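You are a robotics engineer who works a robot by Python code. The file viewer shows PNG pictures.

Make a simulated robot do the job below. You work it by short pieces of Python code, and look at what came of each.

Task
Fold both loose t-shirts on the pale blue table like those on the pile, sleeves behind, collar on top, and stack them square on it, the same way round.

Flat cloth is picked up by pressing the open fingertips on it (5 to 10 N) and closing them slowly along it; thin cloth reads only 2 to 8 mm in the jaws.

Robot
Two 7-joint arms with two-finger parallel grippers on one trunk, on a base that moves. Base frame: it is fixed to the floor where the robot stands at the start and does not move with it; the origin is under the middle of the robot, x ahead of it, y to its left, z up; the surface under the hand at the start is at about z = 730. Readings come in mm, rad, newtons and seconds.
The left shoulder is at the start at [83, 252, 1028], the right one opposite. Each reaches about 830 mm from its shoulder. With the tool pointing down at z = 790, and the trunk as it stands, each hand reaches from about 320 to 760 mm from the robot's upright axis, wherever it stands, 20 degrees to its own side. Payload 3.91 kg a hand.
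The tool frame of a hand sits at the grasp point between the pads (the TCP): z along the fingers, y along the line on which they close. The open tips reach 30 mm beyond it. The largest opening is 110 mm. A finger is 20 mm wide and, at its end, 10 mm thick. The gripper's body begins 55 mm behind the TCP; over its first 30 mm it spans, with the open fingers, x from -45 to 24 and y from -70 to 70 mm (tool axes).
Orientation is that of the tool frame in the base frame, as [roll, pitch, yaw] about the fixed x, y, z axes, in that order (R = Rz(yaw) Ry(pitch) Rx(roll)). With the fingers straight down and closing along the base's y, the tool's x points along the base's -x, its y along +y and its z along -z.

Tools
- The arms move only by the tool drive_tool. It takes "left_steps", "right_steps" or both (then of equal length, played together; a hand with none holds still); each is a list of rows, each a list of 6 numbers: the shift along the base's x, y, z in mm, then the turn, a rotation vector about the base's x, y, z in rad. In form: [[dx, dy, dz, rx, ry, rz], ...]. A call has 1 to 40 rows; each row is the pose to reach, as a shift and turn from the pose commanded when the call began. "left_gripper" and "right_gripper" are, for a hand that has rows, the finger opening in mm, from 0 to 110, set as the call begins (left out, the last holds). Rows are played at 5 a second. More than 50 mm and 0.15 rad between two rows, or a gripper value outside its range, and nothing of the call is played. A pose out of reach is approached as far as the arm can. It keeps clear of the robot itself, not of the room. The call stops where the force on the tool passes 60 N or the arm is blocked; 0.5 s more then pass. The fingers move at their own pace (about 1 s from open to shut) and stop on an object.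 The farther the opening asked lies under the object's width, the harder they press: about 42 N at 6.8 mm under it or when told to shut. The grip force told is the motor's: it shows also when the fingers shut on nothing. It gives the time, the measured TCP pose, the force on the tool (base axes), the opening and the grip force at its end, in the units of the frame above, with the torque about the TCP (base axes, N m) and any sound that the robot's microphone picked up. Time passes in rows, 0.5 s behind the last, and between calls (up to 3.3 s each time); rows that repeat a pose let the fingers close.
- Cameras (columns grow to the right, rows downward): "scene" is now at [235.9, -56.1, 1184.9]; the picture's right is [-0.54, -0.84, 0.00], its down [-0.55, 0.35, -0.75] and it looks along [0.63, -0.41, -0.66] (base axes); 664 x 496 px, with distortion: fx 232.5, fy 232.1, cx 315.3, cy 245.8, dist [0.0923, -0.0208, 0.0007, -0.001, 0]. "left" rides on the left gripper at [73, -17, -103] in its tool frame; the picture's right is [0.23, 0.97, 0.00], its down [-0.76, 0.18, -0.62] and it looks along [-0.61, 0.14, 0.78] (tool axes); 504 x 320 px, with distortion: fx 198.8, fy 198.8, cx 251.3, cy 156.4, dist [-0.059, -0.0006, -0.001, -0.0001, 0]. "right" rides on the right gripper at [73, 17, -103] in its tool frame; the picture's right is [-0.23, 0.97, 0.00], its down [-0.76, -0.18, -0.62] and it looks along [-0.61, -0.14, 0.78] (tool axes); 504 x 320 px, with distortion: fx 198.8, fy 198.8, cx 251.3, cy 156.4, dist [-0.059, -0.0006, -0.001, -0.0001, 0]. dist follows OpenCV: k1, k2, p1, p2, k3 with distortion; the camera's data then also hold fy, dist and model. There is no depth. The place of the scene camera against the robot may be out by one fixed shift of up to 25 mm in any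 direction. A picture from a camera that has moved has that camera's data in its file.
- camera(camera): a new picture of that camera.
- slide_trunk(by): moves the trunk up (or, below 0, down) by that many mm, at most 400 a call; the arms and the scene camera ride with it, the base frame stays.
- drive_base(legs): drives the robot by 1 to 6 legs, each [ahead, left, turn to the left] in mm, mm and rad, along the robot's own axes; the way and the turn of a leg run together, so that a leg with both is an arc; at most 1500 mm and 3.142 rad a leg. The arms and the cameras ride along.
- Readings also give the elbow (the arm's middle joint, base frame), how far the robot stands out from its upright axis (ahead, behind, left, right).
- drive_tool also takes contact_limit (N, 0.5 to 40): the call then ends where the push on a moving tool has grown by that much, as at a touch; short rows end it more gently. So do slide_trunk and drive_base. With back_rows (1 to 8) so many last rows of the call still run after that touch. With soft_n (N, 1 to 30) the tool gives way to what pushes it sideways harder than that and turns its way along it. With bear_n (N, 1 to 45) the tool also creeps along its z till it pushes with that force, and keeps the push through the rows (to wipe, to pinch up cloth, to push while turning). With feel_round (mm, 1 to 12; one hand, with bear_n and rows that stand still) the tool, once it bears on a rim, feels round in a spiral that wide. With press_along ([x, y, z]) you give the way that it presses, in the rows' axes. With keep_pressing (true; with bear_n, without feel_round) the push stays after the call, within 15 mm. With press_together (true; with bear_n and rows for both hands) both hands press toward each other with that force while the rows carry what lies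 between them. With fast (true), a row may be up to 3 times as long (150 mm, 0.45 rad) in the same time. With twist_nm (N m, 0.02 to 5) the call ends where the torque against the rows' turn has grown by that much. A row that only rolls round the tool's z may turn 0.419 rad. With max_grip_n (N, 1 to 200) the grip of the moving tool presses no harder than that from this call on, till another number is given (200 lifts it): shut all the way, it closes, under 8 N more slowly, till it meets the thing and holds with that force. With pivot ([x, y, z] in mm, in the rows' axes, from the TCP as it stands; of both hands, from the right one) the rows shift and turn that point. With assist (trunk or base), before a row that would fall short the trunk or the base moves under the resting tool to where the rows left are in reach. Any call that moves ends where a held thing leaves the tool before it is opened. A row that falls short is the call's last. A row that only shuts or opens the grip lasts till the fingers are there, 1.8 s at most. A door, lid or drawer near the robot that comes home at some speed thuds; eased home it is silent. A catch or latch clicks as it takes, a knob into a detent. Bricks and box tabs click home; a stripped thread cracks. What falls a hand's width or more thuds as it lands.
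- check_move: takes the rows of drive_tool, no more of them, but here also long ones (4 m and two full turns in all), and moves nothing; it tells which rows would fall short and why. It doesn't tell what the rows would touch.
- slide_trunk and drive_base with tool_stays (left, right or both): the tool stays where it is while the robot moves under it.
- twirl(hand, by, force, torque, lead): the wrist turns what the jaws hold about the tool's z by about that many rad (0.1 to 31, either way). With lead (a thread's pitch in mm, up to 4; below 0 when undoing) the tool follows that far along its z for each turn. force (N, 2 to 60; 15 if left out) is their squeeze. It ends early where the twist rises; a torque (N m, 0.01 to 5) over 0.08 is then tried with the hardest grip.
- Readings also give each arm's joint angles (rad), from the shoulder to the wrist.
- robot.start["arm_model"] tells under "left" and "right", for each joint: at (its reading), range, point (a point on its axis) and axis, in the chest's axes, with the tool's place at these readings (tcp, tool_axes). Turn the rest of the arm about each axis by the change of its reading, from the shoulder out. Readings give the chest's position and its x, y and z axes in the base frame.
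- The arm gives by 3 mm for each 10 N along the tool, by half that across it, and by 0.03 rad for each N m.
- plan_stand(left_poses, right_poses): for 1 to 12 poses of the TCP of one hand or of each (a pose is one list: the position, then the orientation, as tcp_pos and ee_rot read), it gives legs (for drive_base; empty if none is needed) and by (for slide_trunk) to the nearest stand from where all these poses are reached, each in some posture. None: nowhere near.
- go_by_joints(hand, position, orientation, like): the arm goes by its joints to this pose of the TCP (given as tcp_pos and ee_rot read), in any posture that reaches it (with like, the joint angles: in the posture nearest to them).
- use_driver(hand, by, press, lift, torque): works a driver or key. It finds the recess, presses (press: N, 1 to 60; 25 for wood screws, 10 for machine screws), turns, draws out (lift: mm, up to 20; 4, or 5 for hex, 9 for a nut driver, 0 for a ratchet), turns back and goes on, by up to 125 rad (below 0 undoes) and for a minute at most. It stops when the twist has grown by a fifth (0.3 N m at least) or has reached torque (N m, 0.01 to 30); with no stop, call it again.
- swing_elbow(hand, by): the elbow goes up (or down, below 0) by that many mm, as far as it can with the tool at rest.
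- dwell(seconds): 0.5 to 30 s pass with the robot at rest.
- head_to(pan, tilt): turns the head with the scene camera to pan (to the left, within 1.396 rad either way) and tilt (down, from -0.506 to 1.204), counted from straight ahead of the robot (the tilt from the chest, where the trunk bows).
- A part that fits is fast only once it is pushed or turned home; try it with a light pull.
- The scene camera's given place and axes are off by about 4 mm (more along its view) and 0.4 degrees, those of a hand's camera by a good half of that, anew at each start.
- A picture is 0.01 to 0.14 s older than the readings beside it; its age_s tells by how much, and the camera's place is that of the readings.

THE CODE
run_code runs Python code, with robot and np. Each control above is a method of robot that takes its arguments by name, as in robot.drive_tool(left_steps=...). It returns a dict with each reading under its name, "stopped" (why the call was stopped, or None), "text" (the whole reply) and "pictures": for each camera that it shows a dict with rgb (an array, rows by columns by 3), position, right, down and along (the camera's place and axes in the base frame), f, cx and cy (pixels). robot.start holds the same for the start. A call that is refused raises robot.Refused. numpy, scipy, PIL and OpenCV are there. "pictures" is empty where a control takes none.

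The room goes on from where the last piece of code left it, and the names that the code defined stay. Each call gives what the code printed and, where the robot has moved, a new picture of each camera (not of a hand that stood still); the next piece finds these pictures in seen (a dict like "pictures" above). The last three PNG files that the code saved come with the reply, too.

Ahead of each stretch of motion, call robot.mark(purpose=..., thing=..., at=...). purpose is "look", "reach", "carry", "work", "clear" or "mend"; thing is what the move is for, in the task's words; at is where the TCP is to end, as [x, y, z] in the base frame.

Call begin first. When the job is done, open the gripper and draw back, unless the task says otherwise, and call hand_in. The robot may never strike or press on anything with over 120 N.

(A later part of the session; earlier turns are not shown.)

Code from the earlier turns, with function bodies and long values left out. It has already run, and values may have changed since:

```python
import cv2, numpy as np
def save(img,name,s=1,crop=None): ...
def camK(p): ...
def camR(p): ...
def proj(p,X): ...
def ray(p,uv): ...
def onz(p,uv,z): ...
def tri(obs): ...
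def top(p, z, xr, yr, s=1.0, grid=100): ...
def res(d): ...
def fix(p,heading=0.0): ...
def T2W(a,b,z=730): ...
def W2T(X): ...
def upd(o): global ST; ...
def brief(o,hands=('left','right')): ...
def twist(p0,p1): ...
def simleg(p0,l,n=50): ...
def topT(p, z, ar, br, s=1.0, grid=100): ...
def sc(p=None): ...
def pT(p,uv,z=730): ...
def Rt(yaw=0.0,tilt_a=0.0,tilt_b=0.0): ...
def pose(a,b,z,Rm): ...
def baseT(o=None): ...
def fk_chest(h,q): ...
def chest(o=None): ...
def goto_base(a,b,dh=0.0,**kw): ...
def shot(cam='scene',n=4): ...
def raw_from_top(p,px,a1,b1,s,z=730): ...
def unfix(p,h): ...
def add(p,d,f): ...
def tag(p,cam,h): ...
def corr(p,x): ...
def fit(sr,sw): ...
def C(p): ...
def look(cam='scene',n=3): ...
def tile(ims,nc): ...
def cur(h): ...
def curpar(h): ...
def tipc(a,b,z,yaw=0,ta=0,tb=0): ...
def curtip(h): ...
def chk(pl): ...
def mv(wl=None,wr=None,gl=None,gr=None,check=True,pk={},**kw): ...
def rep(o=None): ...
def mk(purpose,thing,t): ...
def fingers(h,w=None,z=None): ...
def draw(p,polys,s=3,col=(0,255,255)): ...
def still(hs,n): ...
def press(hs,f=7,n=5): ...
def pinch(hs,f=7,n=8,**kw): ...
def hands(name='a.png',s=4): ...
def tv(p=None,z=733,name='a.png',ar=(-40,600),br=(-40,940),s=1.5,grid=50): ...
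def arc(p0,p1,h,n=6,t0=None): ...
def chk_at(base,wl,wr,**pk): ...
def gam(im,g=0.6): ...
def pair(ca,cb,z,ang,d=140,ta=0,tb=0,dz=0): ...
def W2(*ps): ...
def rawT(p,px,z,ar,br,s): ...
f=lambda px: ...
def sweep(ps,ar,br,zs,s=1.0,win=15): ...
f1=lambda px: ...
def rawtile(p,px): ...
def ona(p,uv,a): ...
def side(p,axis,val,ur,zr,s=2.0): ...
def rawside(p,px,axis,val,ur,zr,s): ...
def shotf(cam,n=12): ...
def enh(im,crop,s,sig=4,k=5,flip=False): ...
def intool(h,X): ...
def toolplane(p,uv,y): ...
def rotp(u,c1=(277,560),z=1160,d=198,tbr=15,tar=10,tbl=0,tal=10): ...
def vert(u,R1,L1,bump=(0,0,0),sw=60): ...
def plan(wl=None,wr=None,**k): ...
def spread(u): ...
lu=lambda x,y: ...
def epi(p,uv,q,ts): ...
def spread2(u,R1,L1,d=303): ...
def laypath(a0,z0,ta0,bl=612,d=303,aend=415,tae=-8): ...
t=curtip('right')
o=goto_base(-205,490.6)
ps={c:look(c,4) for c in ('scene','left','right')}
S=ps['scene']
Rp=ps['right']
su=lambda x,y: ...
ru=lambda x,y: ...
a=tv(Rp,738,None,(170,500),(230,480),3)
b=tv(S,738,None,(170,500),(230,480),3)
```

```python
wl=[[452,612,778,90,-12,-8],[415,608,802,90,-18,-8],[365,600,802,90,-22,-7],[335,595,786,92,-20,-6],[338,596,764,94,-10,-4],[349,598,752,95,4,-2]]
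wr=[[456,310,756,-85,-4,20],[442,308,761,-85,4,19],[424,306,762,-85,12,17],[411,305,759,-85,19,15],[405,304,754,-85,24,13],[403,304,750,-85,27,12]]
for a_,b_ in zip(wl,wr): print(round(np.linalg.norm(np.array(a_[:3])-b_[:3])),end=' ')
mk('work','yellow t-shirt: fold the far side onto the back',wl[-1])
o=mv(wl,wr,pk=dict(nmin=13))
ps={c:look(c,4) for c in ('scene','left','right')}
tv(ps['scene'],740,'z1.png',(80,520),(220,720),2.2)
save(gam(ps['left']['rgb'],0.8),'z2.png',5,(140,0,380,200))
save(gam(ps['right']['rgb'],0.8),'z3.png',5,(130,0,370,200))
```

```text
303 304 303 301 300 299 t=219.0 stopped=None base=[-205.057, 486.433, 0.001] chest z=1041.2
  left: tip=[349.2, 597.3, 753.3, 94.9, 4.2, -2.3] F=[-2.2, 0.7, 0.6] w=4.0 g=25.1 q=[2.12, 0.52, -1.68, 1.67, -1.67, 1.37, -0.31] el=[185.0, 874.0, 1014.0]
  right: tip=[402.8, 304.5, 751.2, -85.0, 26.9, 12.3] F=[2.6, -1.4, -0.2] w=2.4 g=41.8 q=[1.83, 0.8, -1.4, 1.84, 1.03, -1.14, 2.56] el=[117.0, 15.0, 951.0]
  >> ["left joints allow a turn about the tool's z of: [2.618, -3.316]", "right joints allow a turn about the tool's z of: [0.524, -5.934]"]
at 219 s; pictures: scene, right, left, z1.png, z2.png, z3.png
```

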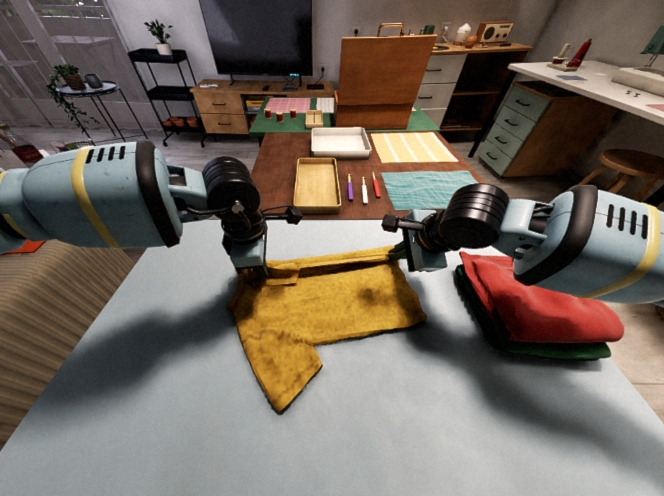

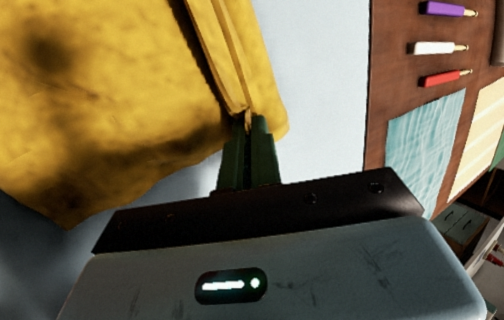

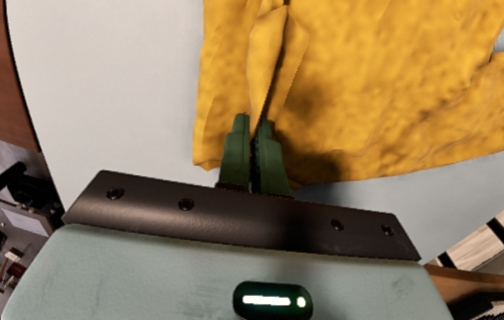

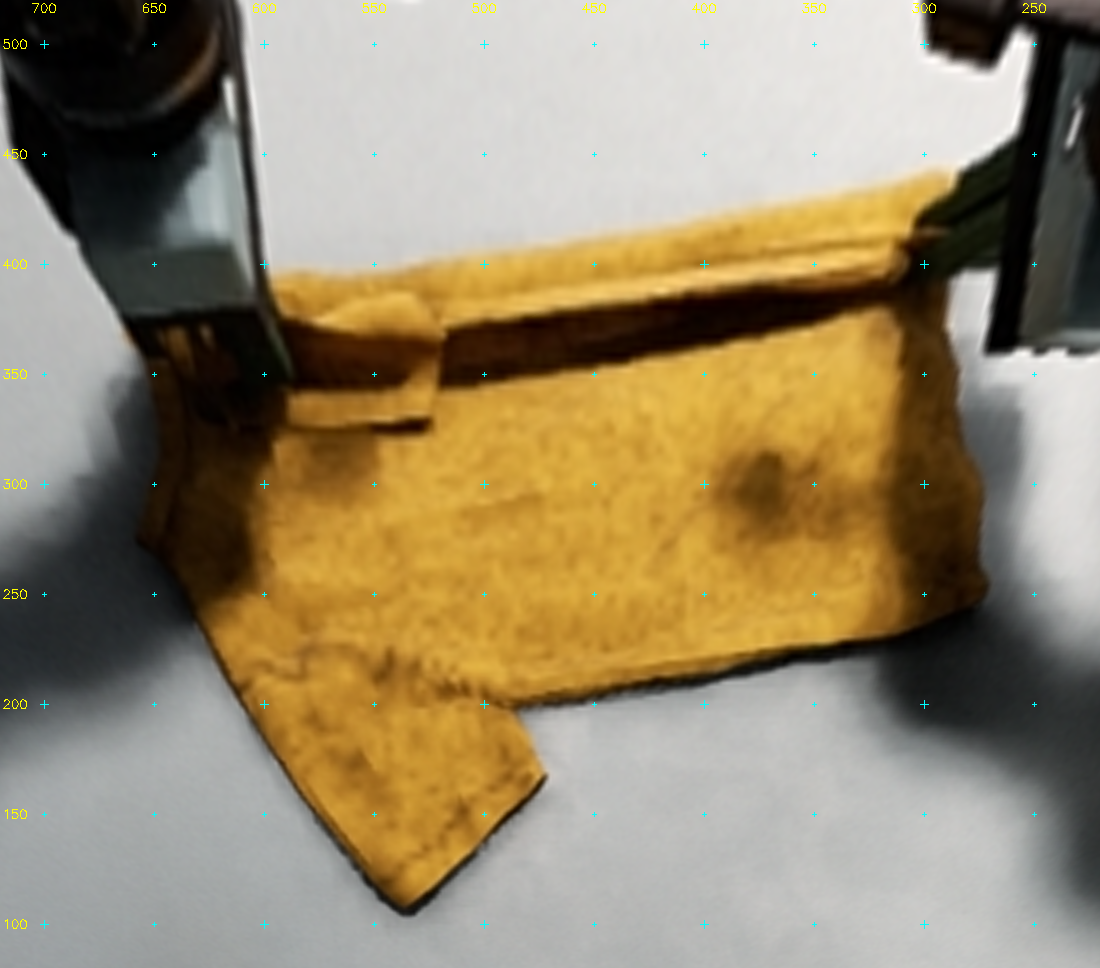

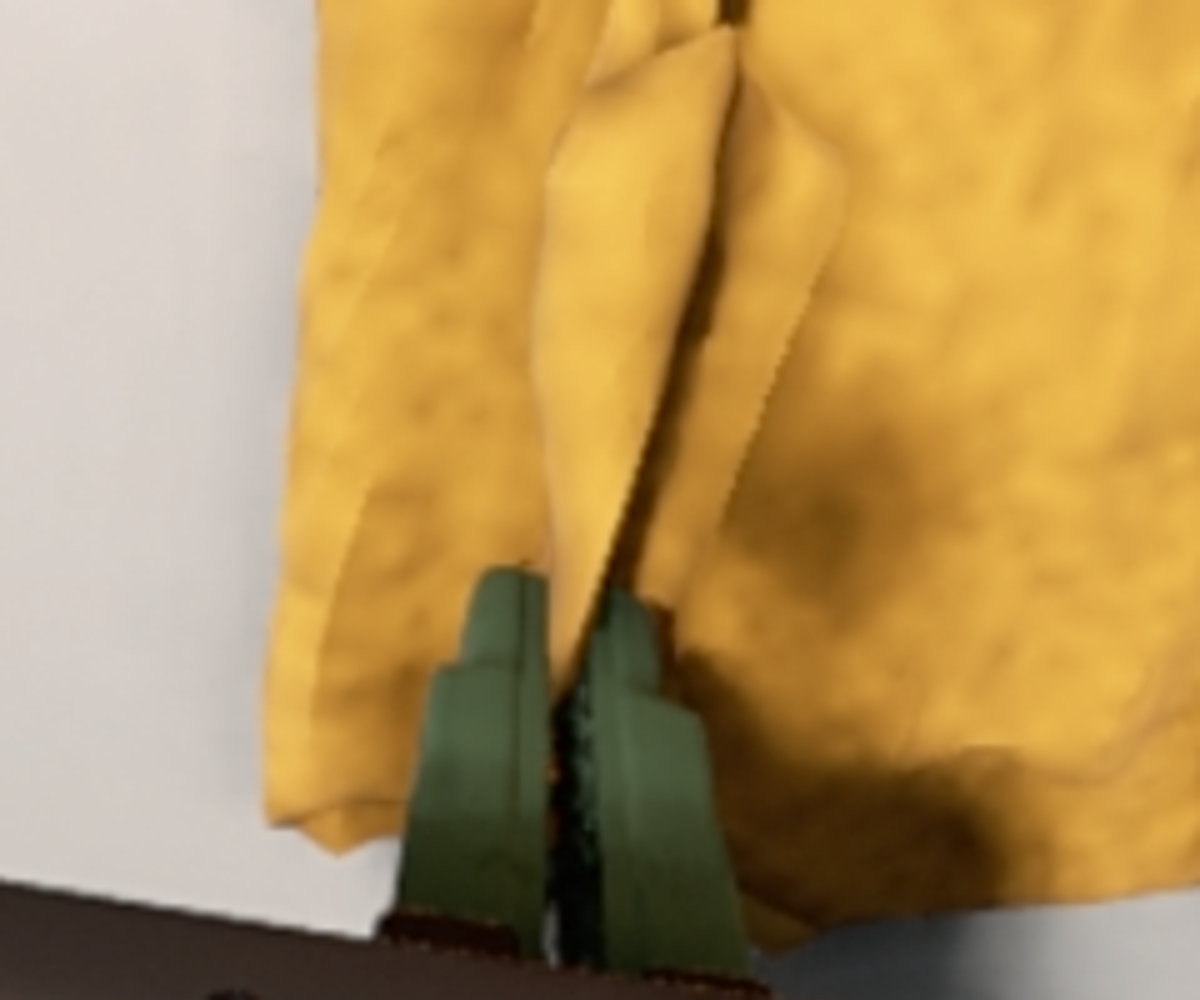

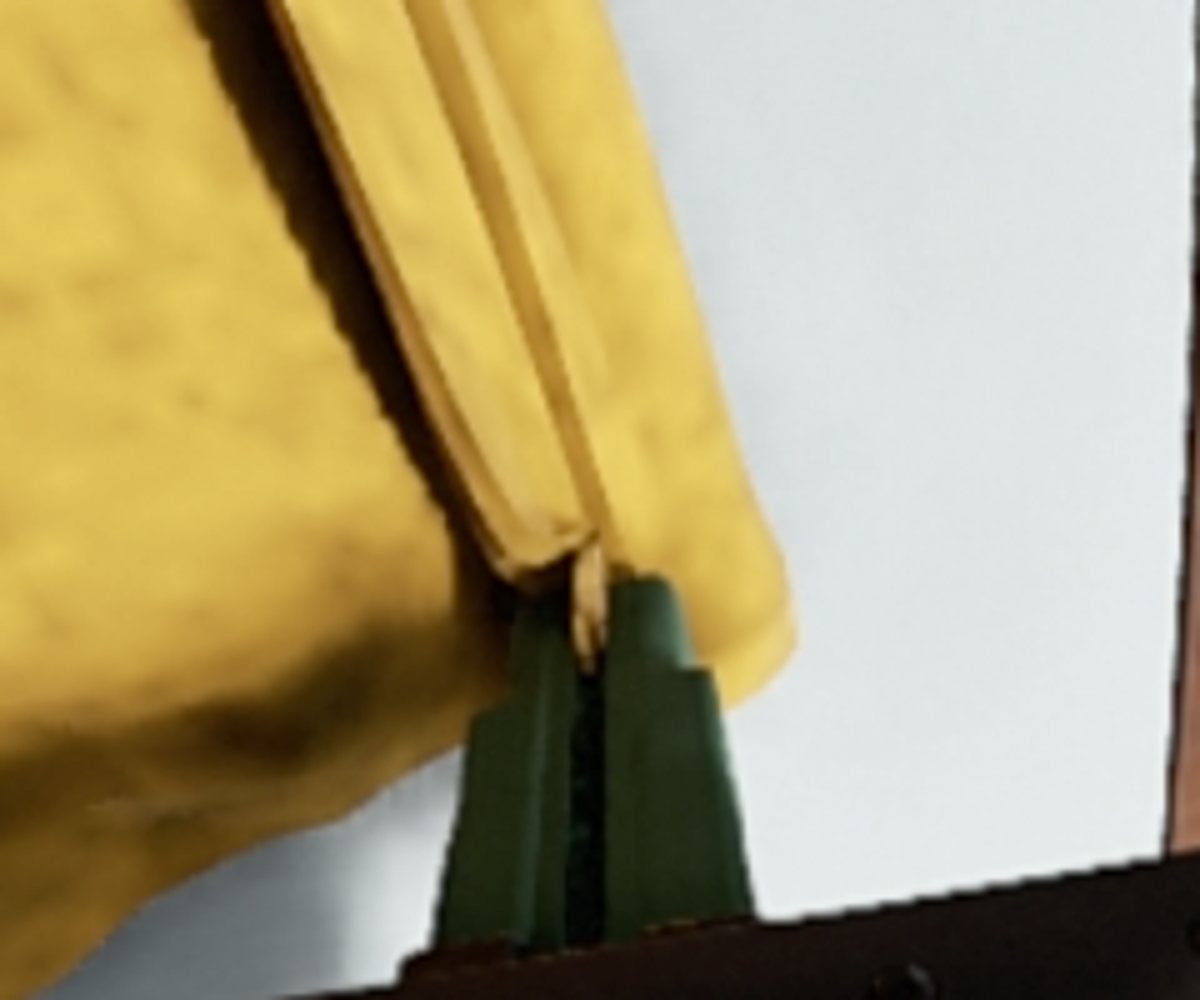

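```python
S=ps['scene'];Rp=ps['right'];Lp=ps['left']
lu=lambda x,y:(140+(x+.5)/5-.5,(y+.5)/5-.5)
ru=lambda x,y:(130+(x+.5)/5-.5,(y+.5)/5-.5)
def lat(P): 
    P=np.ravel(P);d=P[:2]-[325,650];return [round(float(x)) for x in (P[0],P[1],d@[0.9954,0.0958],d@[0.0958,-0.9954])]
print('cams',W2T(np.array(Lp['position'])).round(),W2T(np.array(Rp['position'])).round())
for z in (738,744):
    print(z,'L',[lat(pT(Lp,lu(*u),z)) for u in [(268,820),(278,560),(300,300),(318,10),(338,855),(805,945)]])
    print(z,'R',[lat(pT(Rp,ru(*u),z)) for u in [(797,640),(740,480),(670,220),(605,5)]])
a=tv(Lp,740,None,(230,470),(480,700),3.5);save(a,'z1.png')
```

```text
cams [361. 531. 890.] [349. 351. 889.]
738 L [[387, 661, 63, -5], [393, 607, 64, 50], [396, 566, 63, 90], [400, 531, 63, 125], [372, 665, 49, -11], [275, 656, -49, -10]]
738 R [[445, 288, 85, 372], [438, 319, 81, 340], [432, 361, 79, 298], [427, 390, 77, 269]]
744 L [[386, 656, 61, 0], [392, 604, 62, 53], [395, 565, 61, 92], [399, 531, 62, 125], [372, 660, 48, -5], [279, 651, -46, -5]]
744 R [[441, 290, 81, 369], [434, 320, 77, 338], [429, 360, 75, 298], [424, 388, 73, 270]]
at 219 s; pictures: z1.png
```

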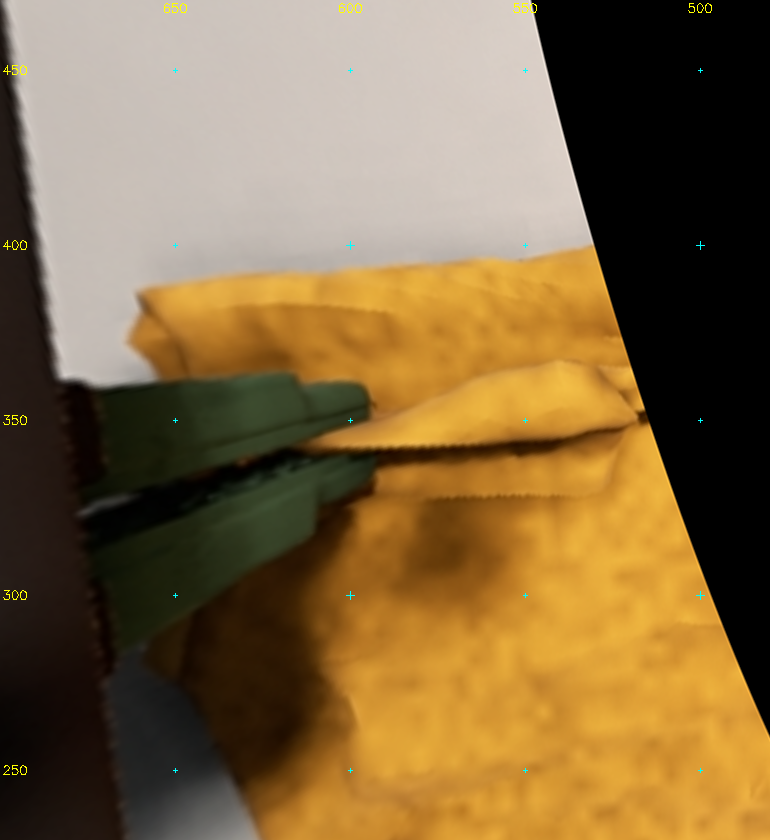

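```python
wl=[[360,600,766,94,2,-2],[380,603,766,93,4,-2],[388,603,752,93,8,-2]]
mk('work','yellow t-shirt: square the far fold',wl[-1])
o=mv(wl,None,pk=dict(nmin=6))
ps={c:look(c,3) for c in ('scene','left','right')}
a=tv(ps['left'],742,None,(230,470),(480,700),3.5)
b=tv(ps['scene'],742,None,(230,470),(250,700),3.5)
for im,br in ((a,700),(b,700)):
    for l in (81,0):
        q=[(325+l*0.9954+t*0.0958,650+l*0.0958-t*0.9954) for t in (-20,390)]
        cv2.line(im,*[(int((br-y)*3.5),int((470-x)*3.5)) for x,y in q],(255,0,255),1)
save(a,'z1.png');save(b,'z2.png')
```

```text
t=220.5 stopped=None base=[-205.057, 486.433, 0.001] chest z=1041.2
  left: tip=[387.9, 603.3, 752.3, 92.9, 7.6, -1.9] F=[-2.3, 0.9, 0.8] w=4.0 g=25.7 q=[2.12, 0.48, -1.68, 1.55, -1.71, 1.35, -0.42] el=[189.0, 865.0, 1012.0]
  right: tip=[402.8, 304.4, 750.7, -85.0, 26.9, 12.3] F=[2.7, -1.8, -0.1] w=2.4 g=41.5 q=[1.83, 0.8, -1.4, 1.84, 1.02, -1.14, 2.56] el=[116.0, 14.0, 951.0]
  >> ["left joints allow a turn about the tool's z of: [2.443, -3.491]"]
at 221 s; pictures: scene, left, z1.png, z2.png
```

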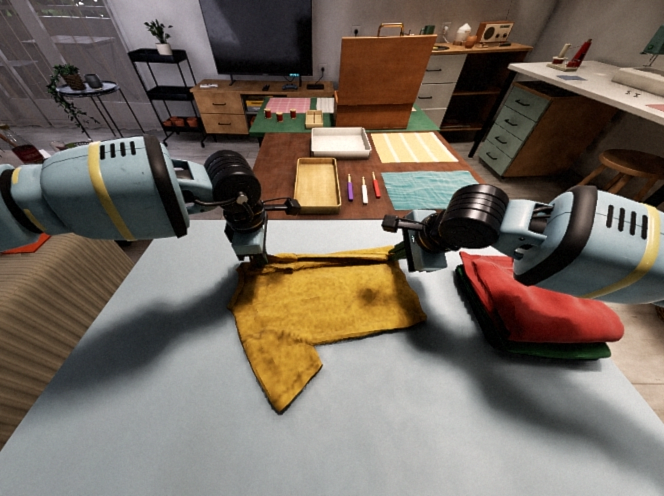

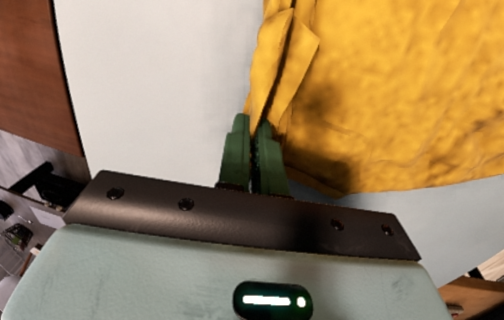

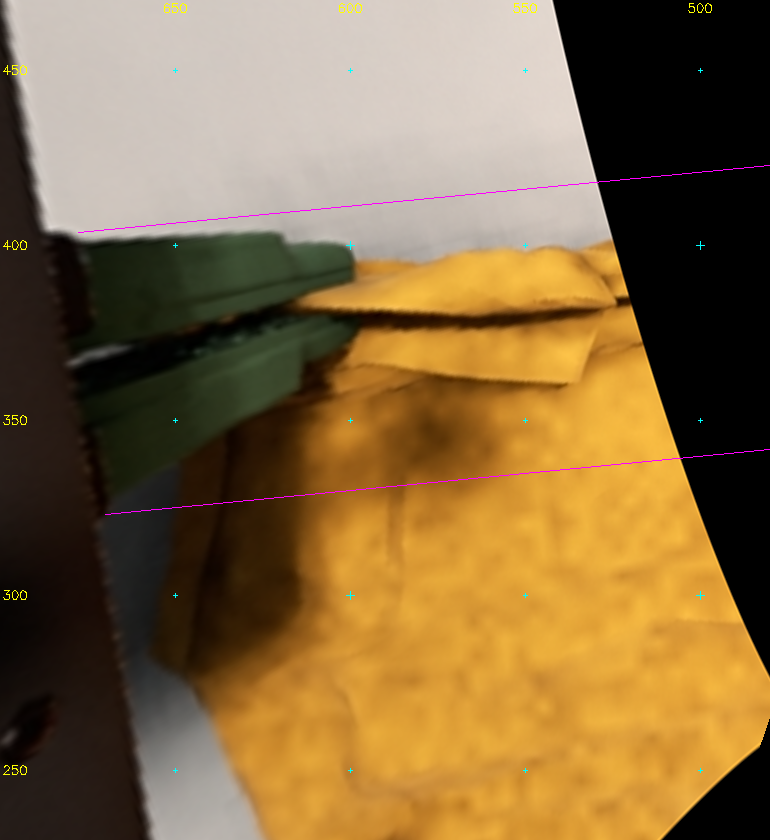

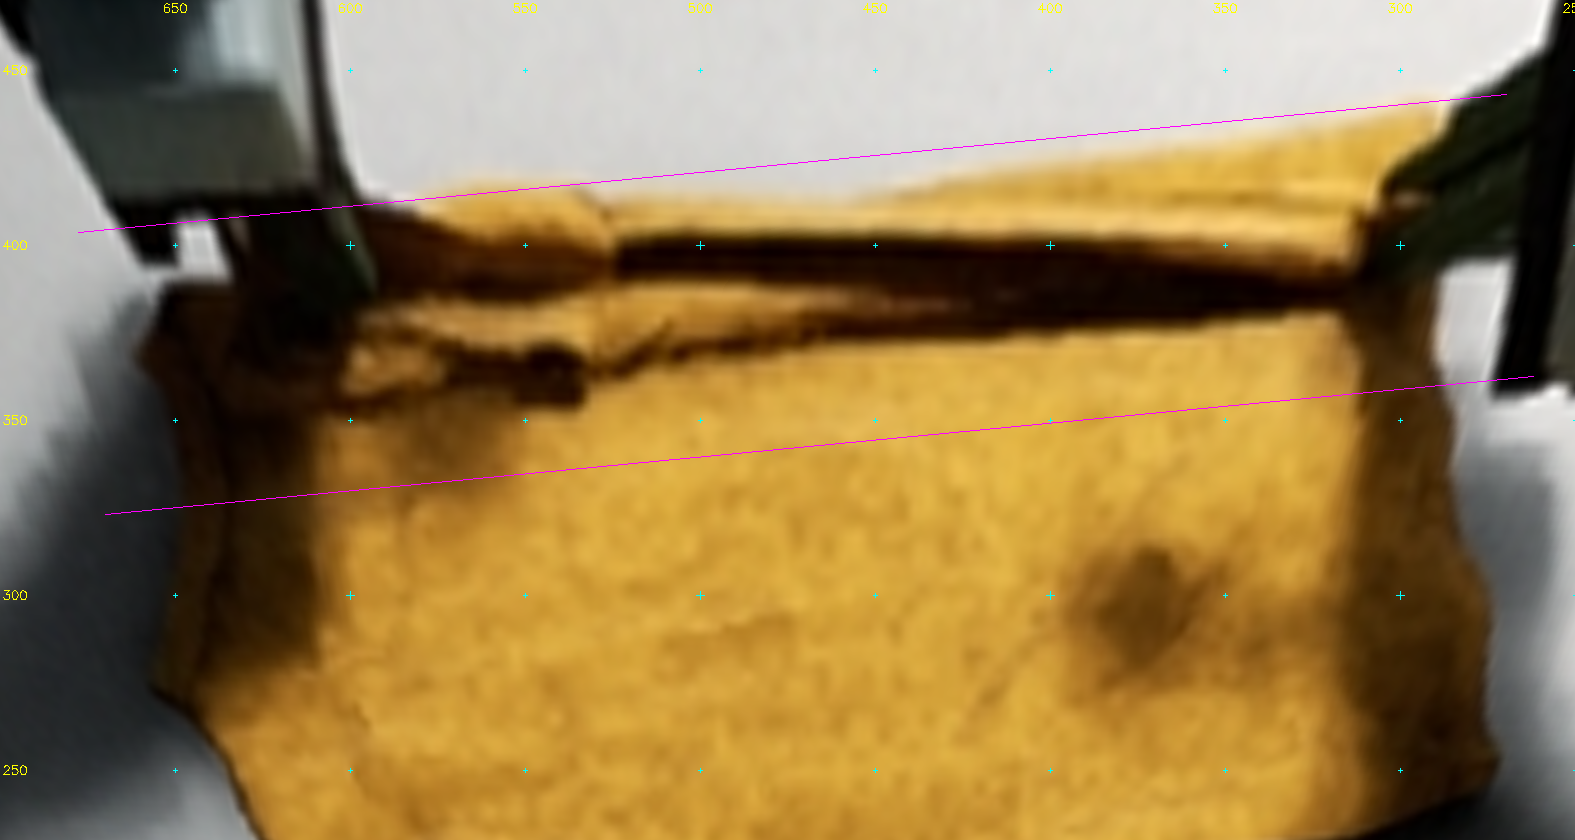

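```python
wl=[[410,606,776,92,0,-4],[445,610,776,90,-8,-6],[463,611,757,90,-8,-7]]
wr=[[410,306,758,-85,22,13],[420,307,763,-85,17,14],[425,308,763,-85,14,15]]
mk('mend','yellow t-shirt: far fold too deep at the shoulder',wl[-1])
o=mv(wl,wr,pk=dict(nmin=7))
ps={c:look(c,2) for c in ('scene','left')}
def lines(im,ar,br,s,ls=(81,0,-81),c=(325,650),th=5.5):
    cs,sn=np.cos(np.radians(th)),np.sin(np.radians(th))
    for l in ls:
        q=[(c[0]+l*cs+t*sn,c[1]+l*sn-t*cs) for t in (-20,390)]
        cv2.line(im,*[(int((br[1]-y)*s),int((ar[1]-x)*s)) for x,y in q],(255,0,255),1)
    return im
def tvl(p,z,name,ar,br,s,**k):
    im=lines(tv(p,z,None,ar,br,s),ar,br,s,**k)
    if name: save(im,name)
    return im
tvl(ps['left'],738,'z1.png',(250,500),(480,700),3.5);tvl(ps['scene'],738,'z2.png',(180,520),(250,700),3)
```

```text
t=222.4 stopped=None base=[-205.057, 486.433, 0.001] chest z=1041.1
  left: tip=[461.8, 610.6, 755.7, 90.1, -7.8, -6.9] F=[-2.8, 1.9, -0.3] w=4.0 g=24.6 q=[2.08, 0.18, -1.58, 0.7, -1.43, 1.54, -1.05] el=[211.0, 764.0, 1000.0]
  right: tip=[425.5, 308.8, 763.7, -85.0, 14.5, 15.0] F=[2.7, -2.1, 0.3] w=2.4 g=42.0 q=[1.91, 0.69, -1.36, 1.56, 1.36, -1.24, 2.33] el=[145.0, 43.0, 965.0]
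  >> ["left joints allow a turn about the tool's z of: [1.92, -4.014]", "right joints allow a turn about the tool's z of: [0.698, -5.236]"]
at 222 s; pictures: scene, right, left, z1.png, z2.png
```

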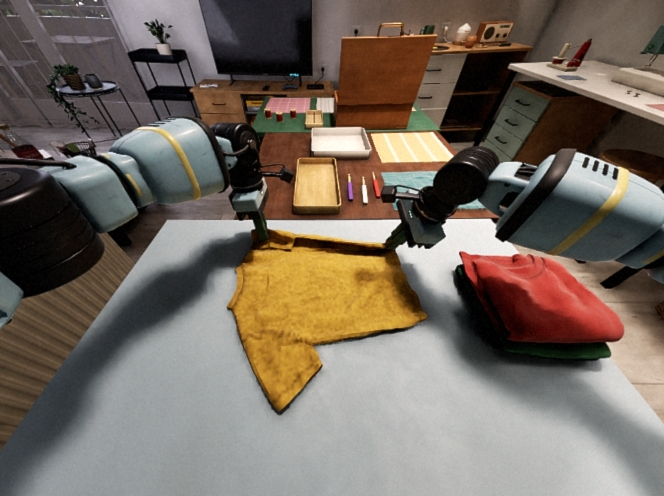

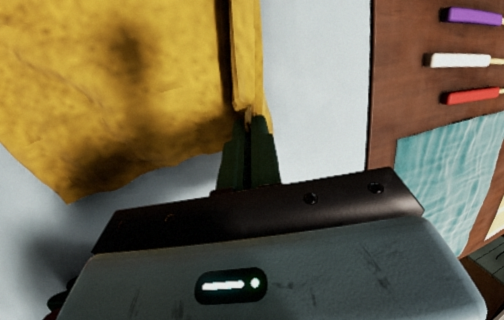

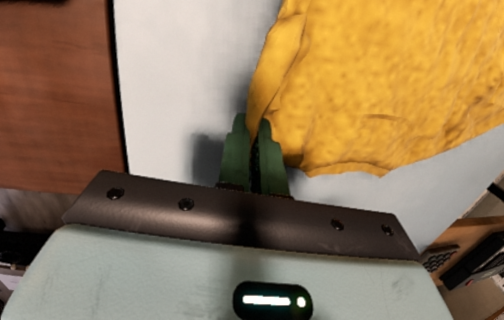

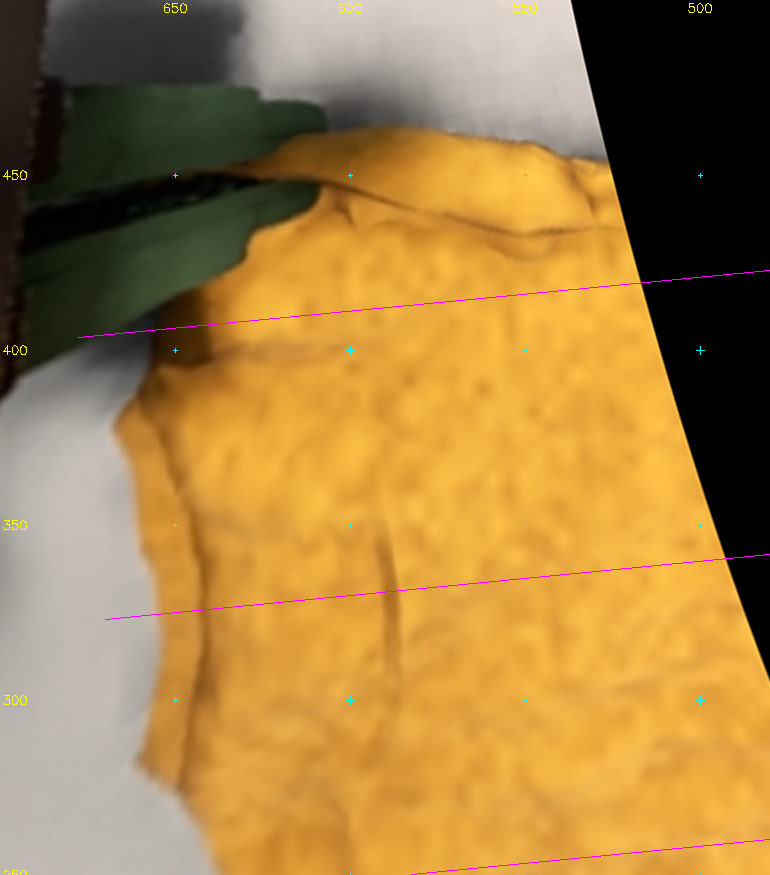

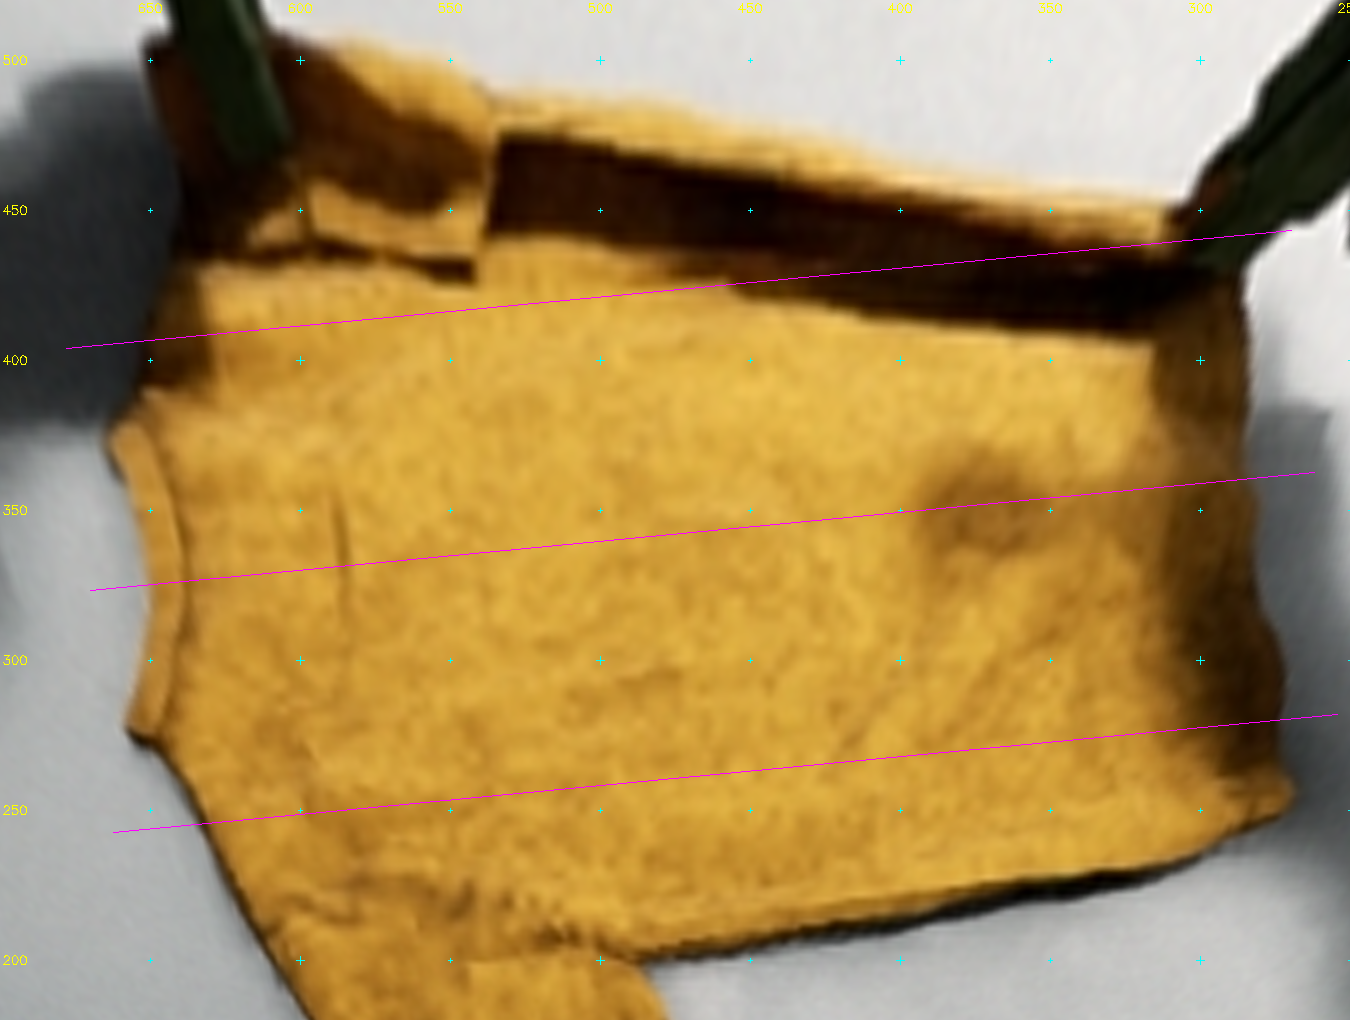

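```python
wl=[[446,609,772,90,-14,-7],[415,606,784,91,-22,-6],[385,602,779,92,-22,-5],[367,600,765,94,-12,-3],[363,599,752,95,3,-2]]
wr=[[421,308,763,-85,16,15],[415,307,761,-85,20,14],[408,305,757,-85,23,13],[404,304,753,-85,26,12],[402,304,750,-85,27,12]]
mk('work','yellow t-shirt: fold the far side onto the back',wl[-1])
o=mv(wl,wr,pk=dict(nmin=10))
ps={c:look(c,2) for c in ('scene','left','right')}
tvl(ps['left'],742,'z1.png',(250,480),(480,700),3.5);tvl(ps['scene'],742,'z2.png',(180,500),(250,700),3)
```

```text
t=224.7 stopped=None base=[-205.148, 486.392, 0.001] chest z=1040.5
  left: tip=[364.4, 599.9, 752.6, 94.7, 3.2, -2.0] F=[-2.4, 0.6, -0.1] w=4.0 g=25.3 q=[2.11, 0.49, -1.66, 1.58, -1.66, 1.4, -0.38] el=[188.0, 867.0, 1008.0]
  right: tip=[401.4, 304.0, 749.8, -85.0, 26.6, 11.8] F=[2.1, -1.6, -0.3] w=2.4 g=42.0 q=[1.84, 0.8, -1.4, 1.84, 1.02, -1.15, 2.57] el=[117.0, 15.0, 952.0]
  >> ["left joints allow a turn about the tool's z of: [2.618, -3.316]", "right joints allow a turn about the tool's z of: [0.524, -5.934]"]
at 225 s; pictures: scene, right, left, z1.png, z2.png
```

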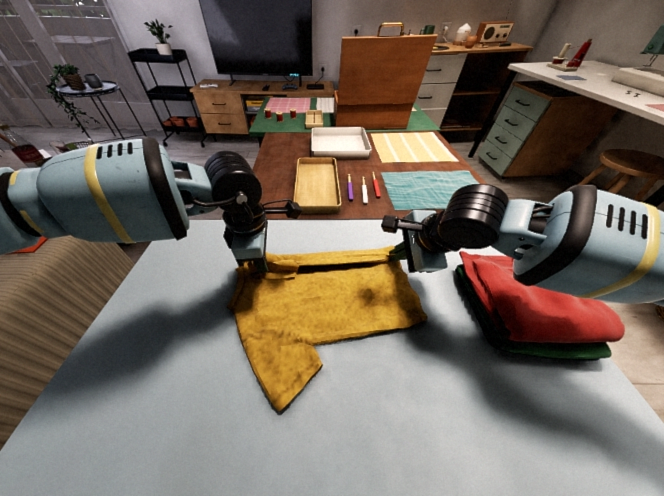

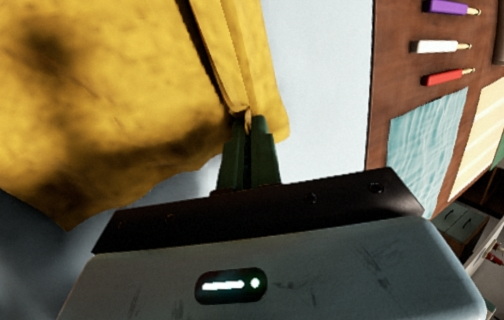

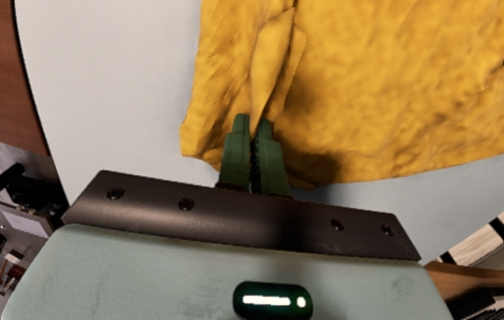

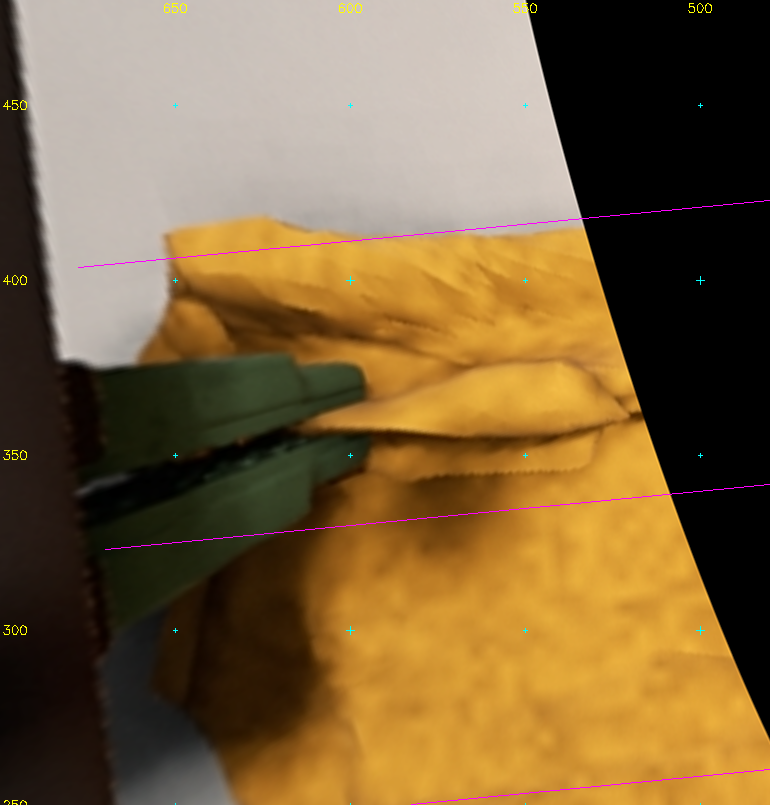

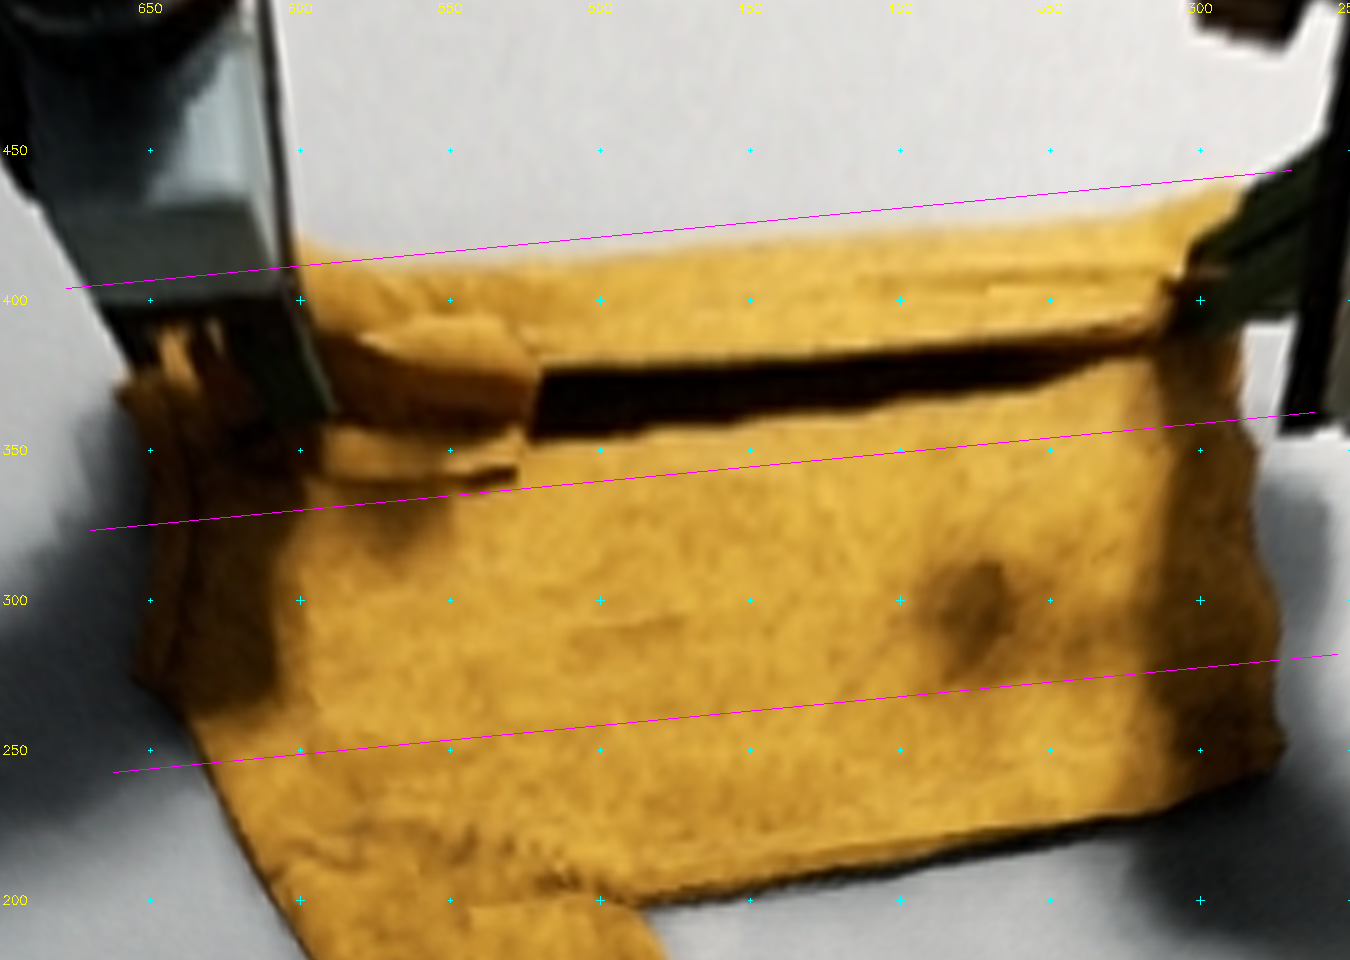

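```python
mk('work','yellow t-shirt: smooth the far sleeve flat',[336,597,740,95,0,0])
pl=plan([[364,598.5,751,95,1,-1],[365,598,746,95,-1,0],[365,598,742,95,-2,0]],[[398,304,750,-85,27,12],[385,303,749,-85,27,12],[370,301,750,-85,27,12]],nmin=5)
for k in pl: pl[k]=[[0]*6]+pl[k]
o=upd(robot.drive_tool(**pl,left_gripper=13,right_gripper=20));rep(o)
o=press(['left'],3,3)
ps={c:look(c,2) for c in ('scene','left','right')}
save(gam(ps['left']['rgb'],0.8),'z1.png',5,(140,0,380,200))
save(gam(ps['right']['rgb'],0.8),'z2.png',5,(130,0,370,200))
```

```text
t=226.7 stopped=None base=[-205.148, 486.392, 0.001] chest z=1041.2
  left: tip=[364.2, 598.0, 742.1, 95.3, -2.1, 0.1] F=[-0.3, 0.1, 0.2] w=12.8 g=0.0 q=[2.09, 0.43, -1.66, 1.46, -1.6, 1.46, -0.43] el=[195.0, 846.0, 1003.0]
  right: tip=[370.8, 300.3, 749.5, -85.1, 27.1, 11.7] F=[0.1, -1.2, -0.5] w=19.6 g=0.0 q=[1.82, 0.86, -1.42, 1.97, 0.98, -1.16, 2.65] el=[102.0, -2.0, 953.0]
  >> ["left joints allow a turn about the tool's z of: [2.443, -3.316]", "right joints allow a turn about the tool's z of: [1.571, -6.109]"]
t=227.5 stopped=None base=[-205.057, 486.433, 0.001] chest z=1041.2
  left: tip=[364.5, 598.0, 738.7, 95.3, -2.1, 0.1] F=[-0.5, 0.2, 0.9] w=12.8 g=0.0 q=[2.08, 0.43, -1.66, 1.46, -1.6, 1.46, -0.44] el=[195.0, 846.0, 1002.0]
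  right: tip=[370.6, 300.2, 749.4, -85.0, 27.0, 11.7] F=[0.0, -1.3, -0.5] w=19.6 g=0.1 q=[1.82, 0.86, -1.42, 1.97, 0.98, -1.16, 2.64] el=[102.0, -2.0, 953.0]
  >> ['left_mean force: [-0.41, 0.05, 0.41]', 'right_mean force: [0.02, -1.21, -0.48]', "left joints allow a turn about the tool's z of: [2.443, -3.491]"]
at 228 s; pictures: scene, right, left, z1.png, z2.png
```

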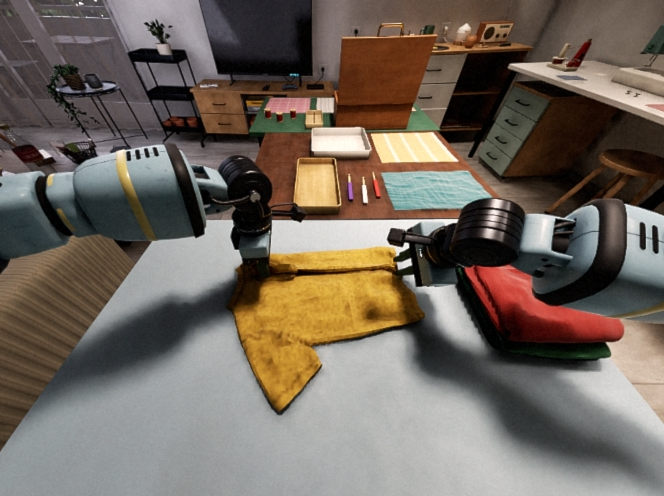

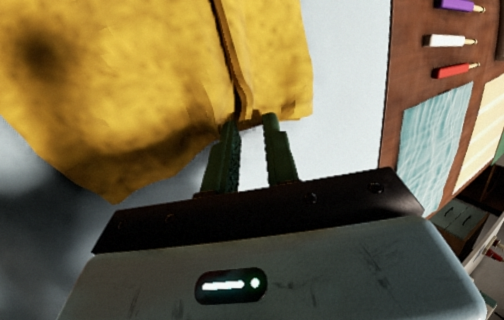

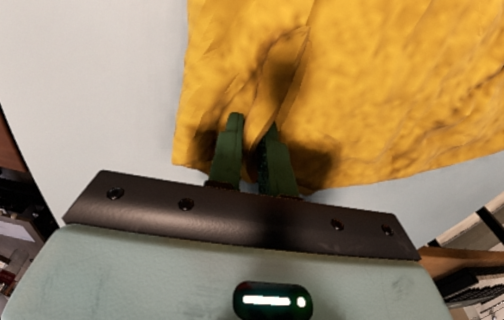

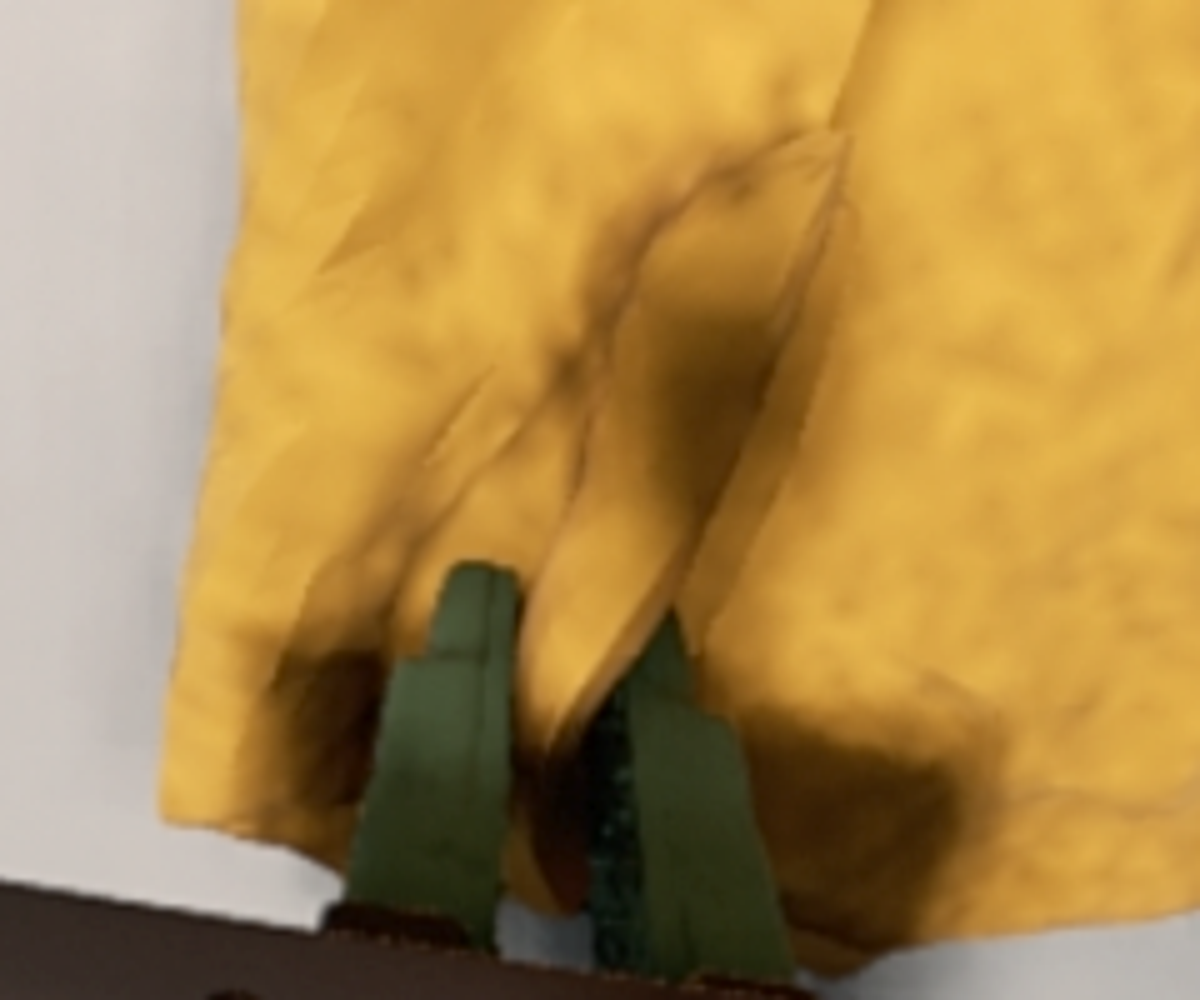

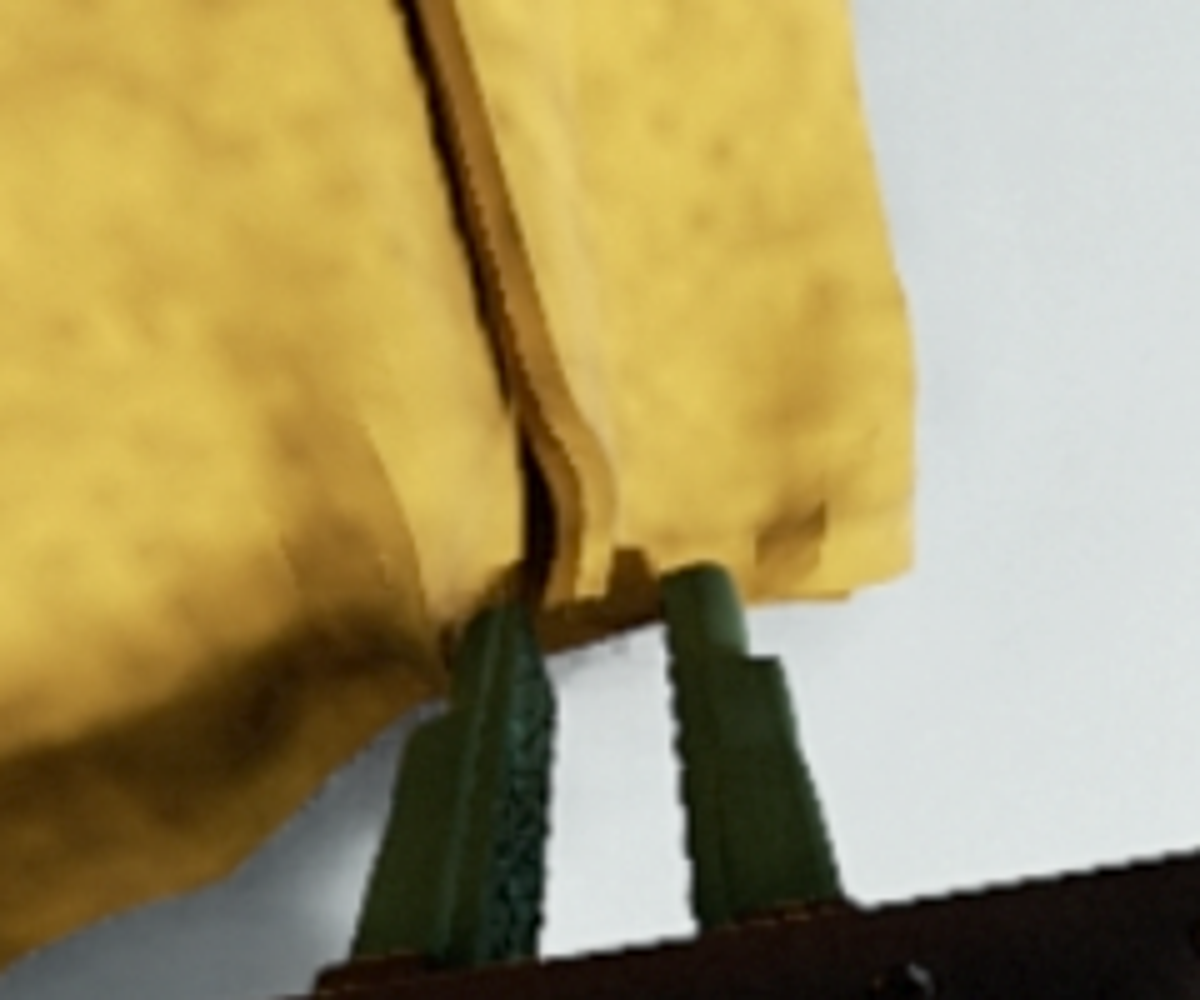

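```python
pl=plan([[359,597.5,737.2,95,-1.5,0],[340,596,737.2,95,-1.5,0]],[[369,299,762,-85,25,12],[355,296,800,-80,18,10]],nmin=3,ease=False,hold=1)
o=upd(robot.drive_tool(**pl,left_gripper=62));rep(o)
ps={c:look(c,2) for c in ('scene','left','right')}
save(gam(ps['left']['rgb'],0.8),'z1.png',5,(120,0,380,200))
tvl(ps['scene'],742,'z2.png',(180,500),(250,700),3)
```

```text
t=228.6 stopped=None base=[-205.057, 486.433, 0.001] chest z=1041.7
  left: tip=[339.6, 595.8, 737.3, 94.9, -1.5, 0.2] F=[-0.3, -0.4, 1.5] w=62.4 g=0.2 q=[2.08, 0.46, -1.67, 1.58, -1.62, 1.45, -0.35] el=[190.0, 859.0, 1001.0]
  right: tip=[354.1, 295.8, 800.2, -80.0, 18.2, 10.2] F=[0.1, -0.6, -0.6] w=19.6 g=0.1 q=[1.96, 0.85, -1.39, 1.95, 1.25, -1.34, 2.49] el=[114.0, 2.0, 986.0]
  >> ["left joints allow a turn about the tool's z of: [2.618, -3.316]", "right joints allow a turn about the tool's z of: [0.524, -5.585]"]
at 229 s; pictures: scene, right, left, z1.png, z2.png
```

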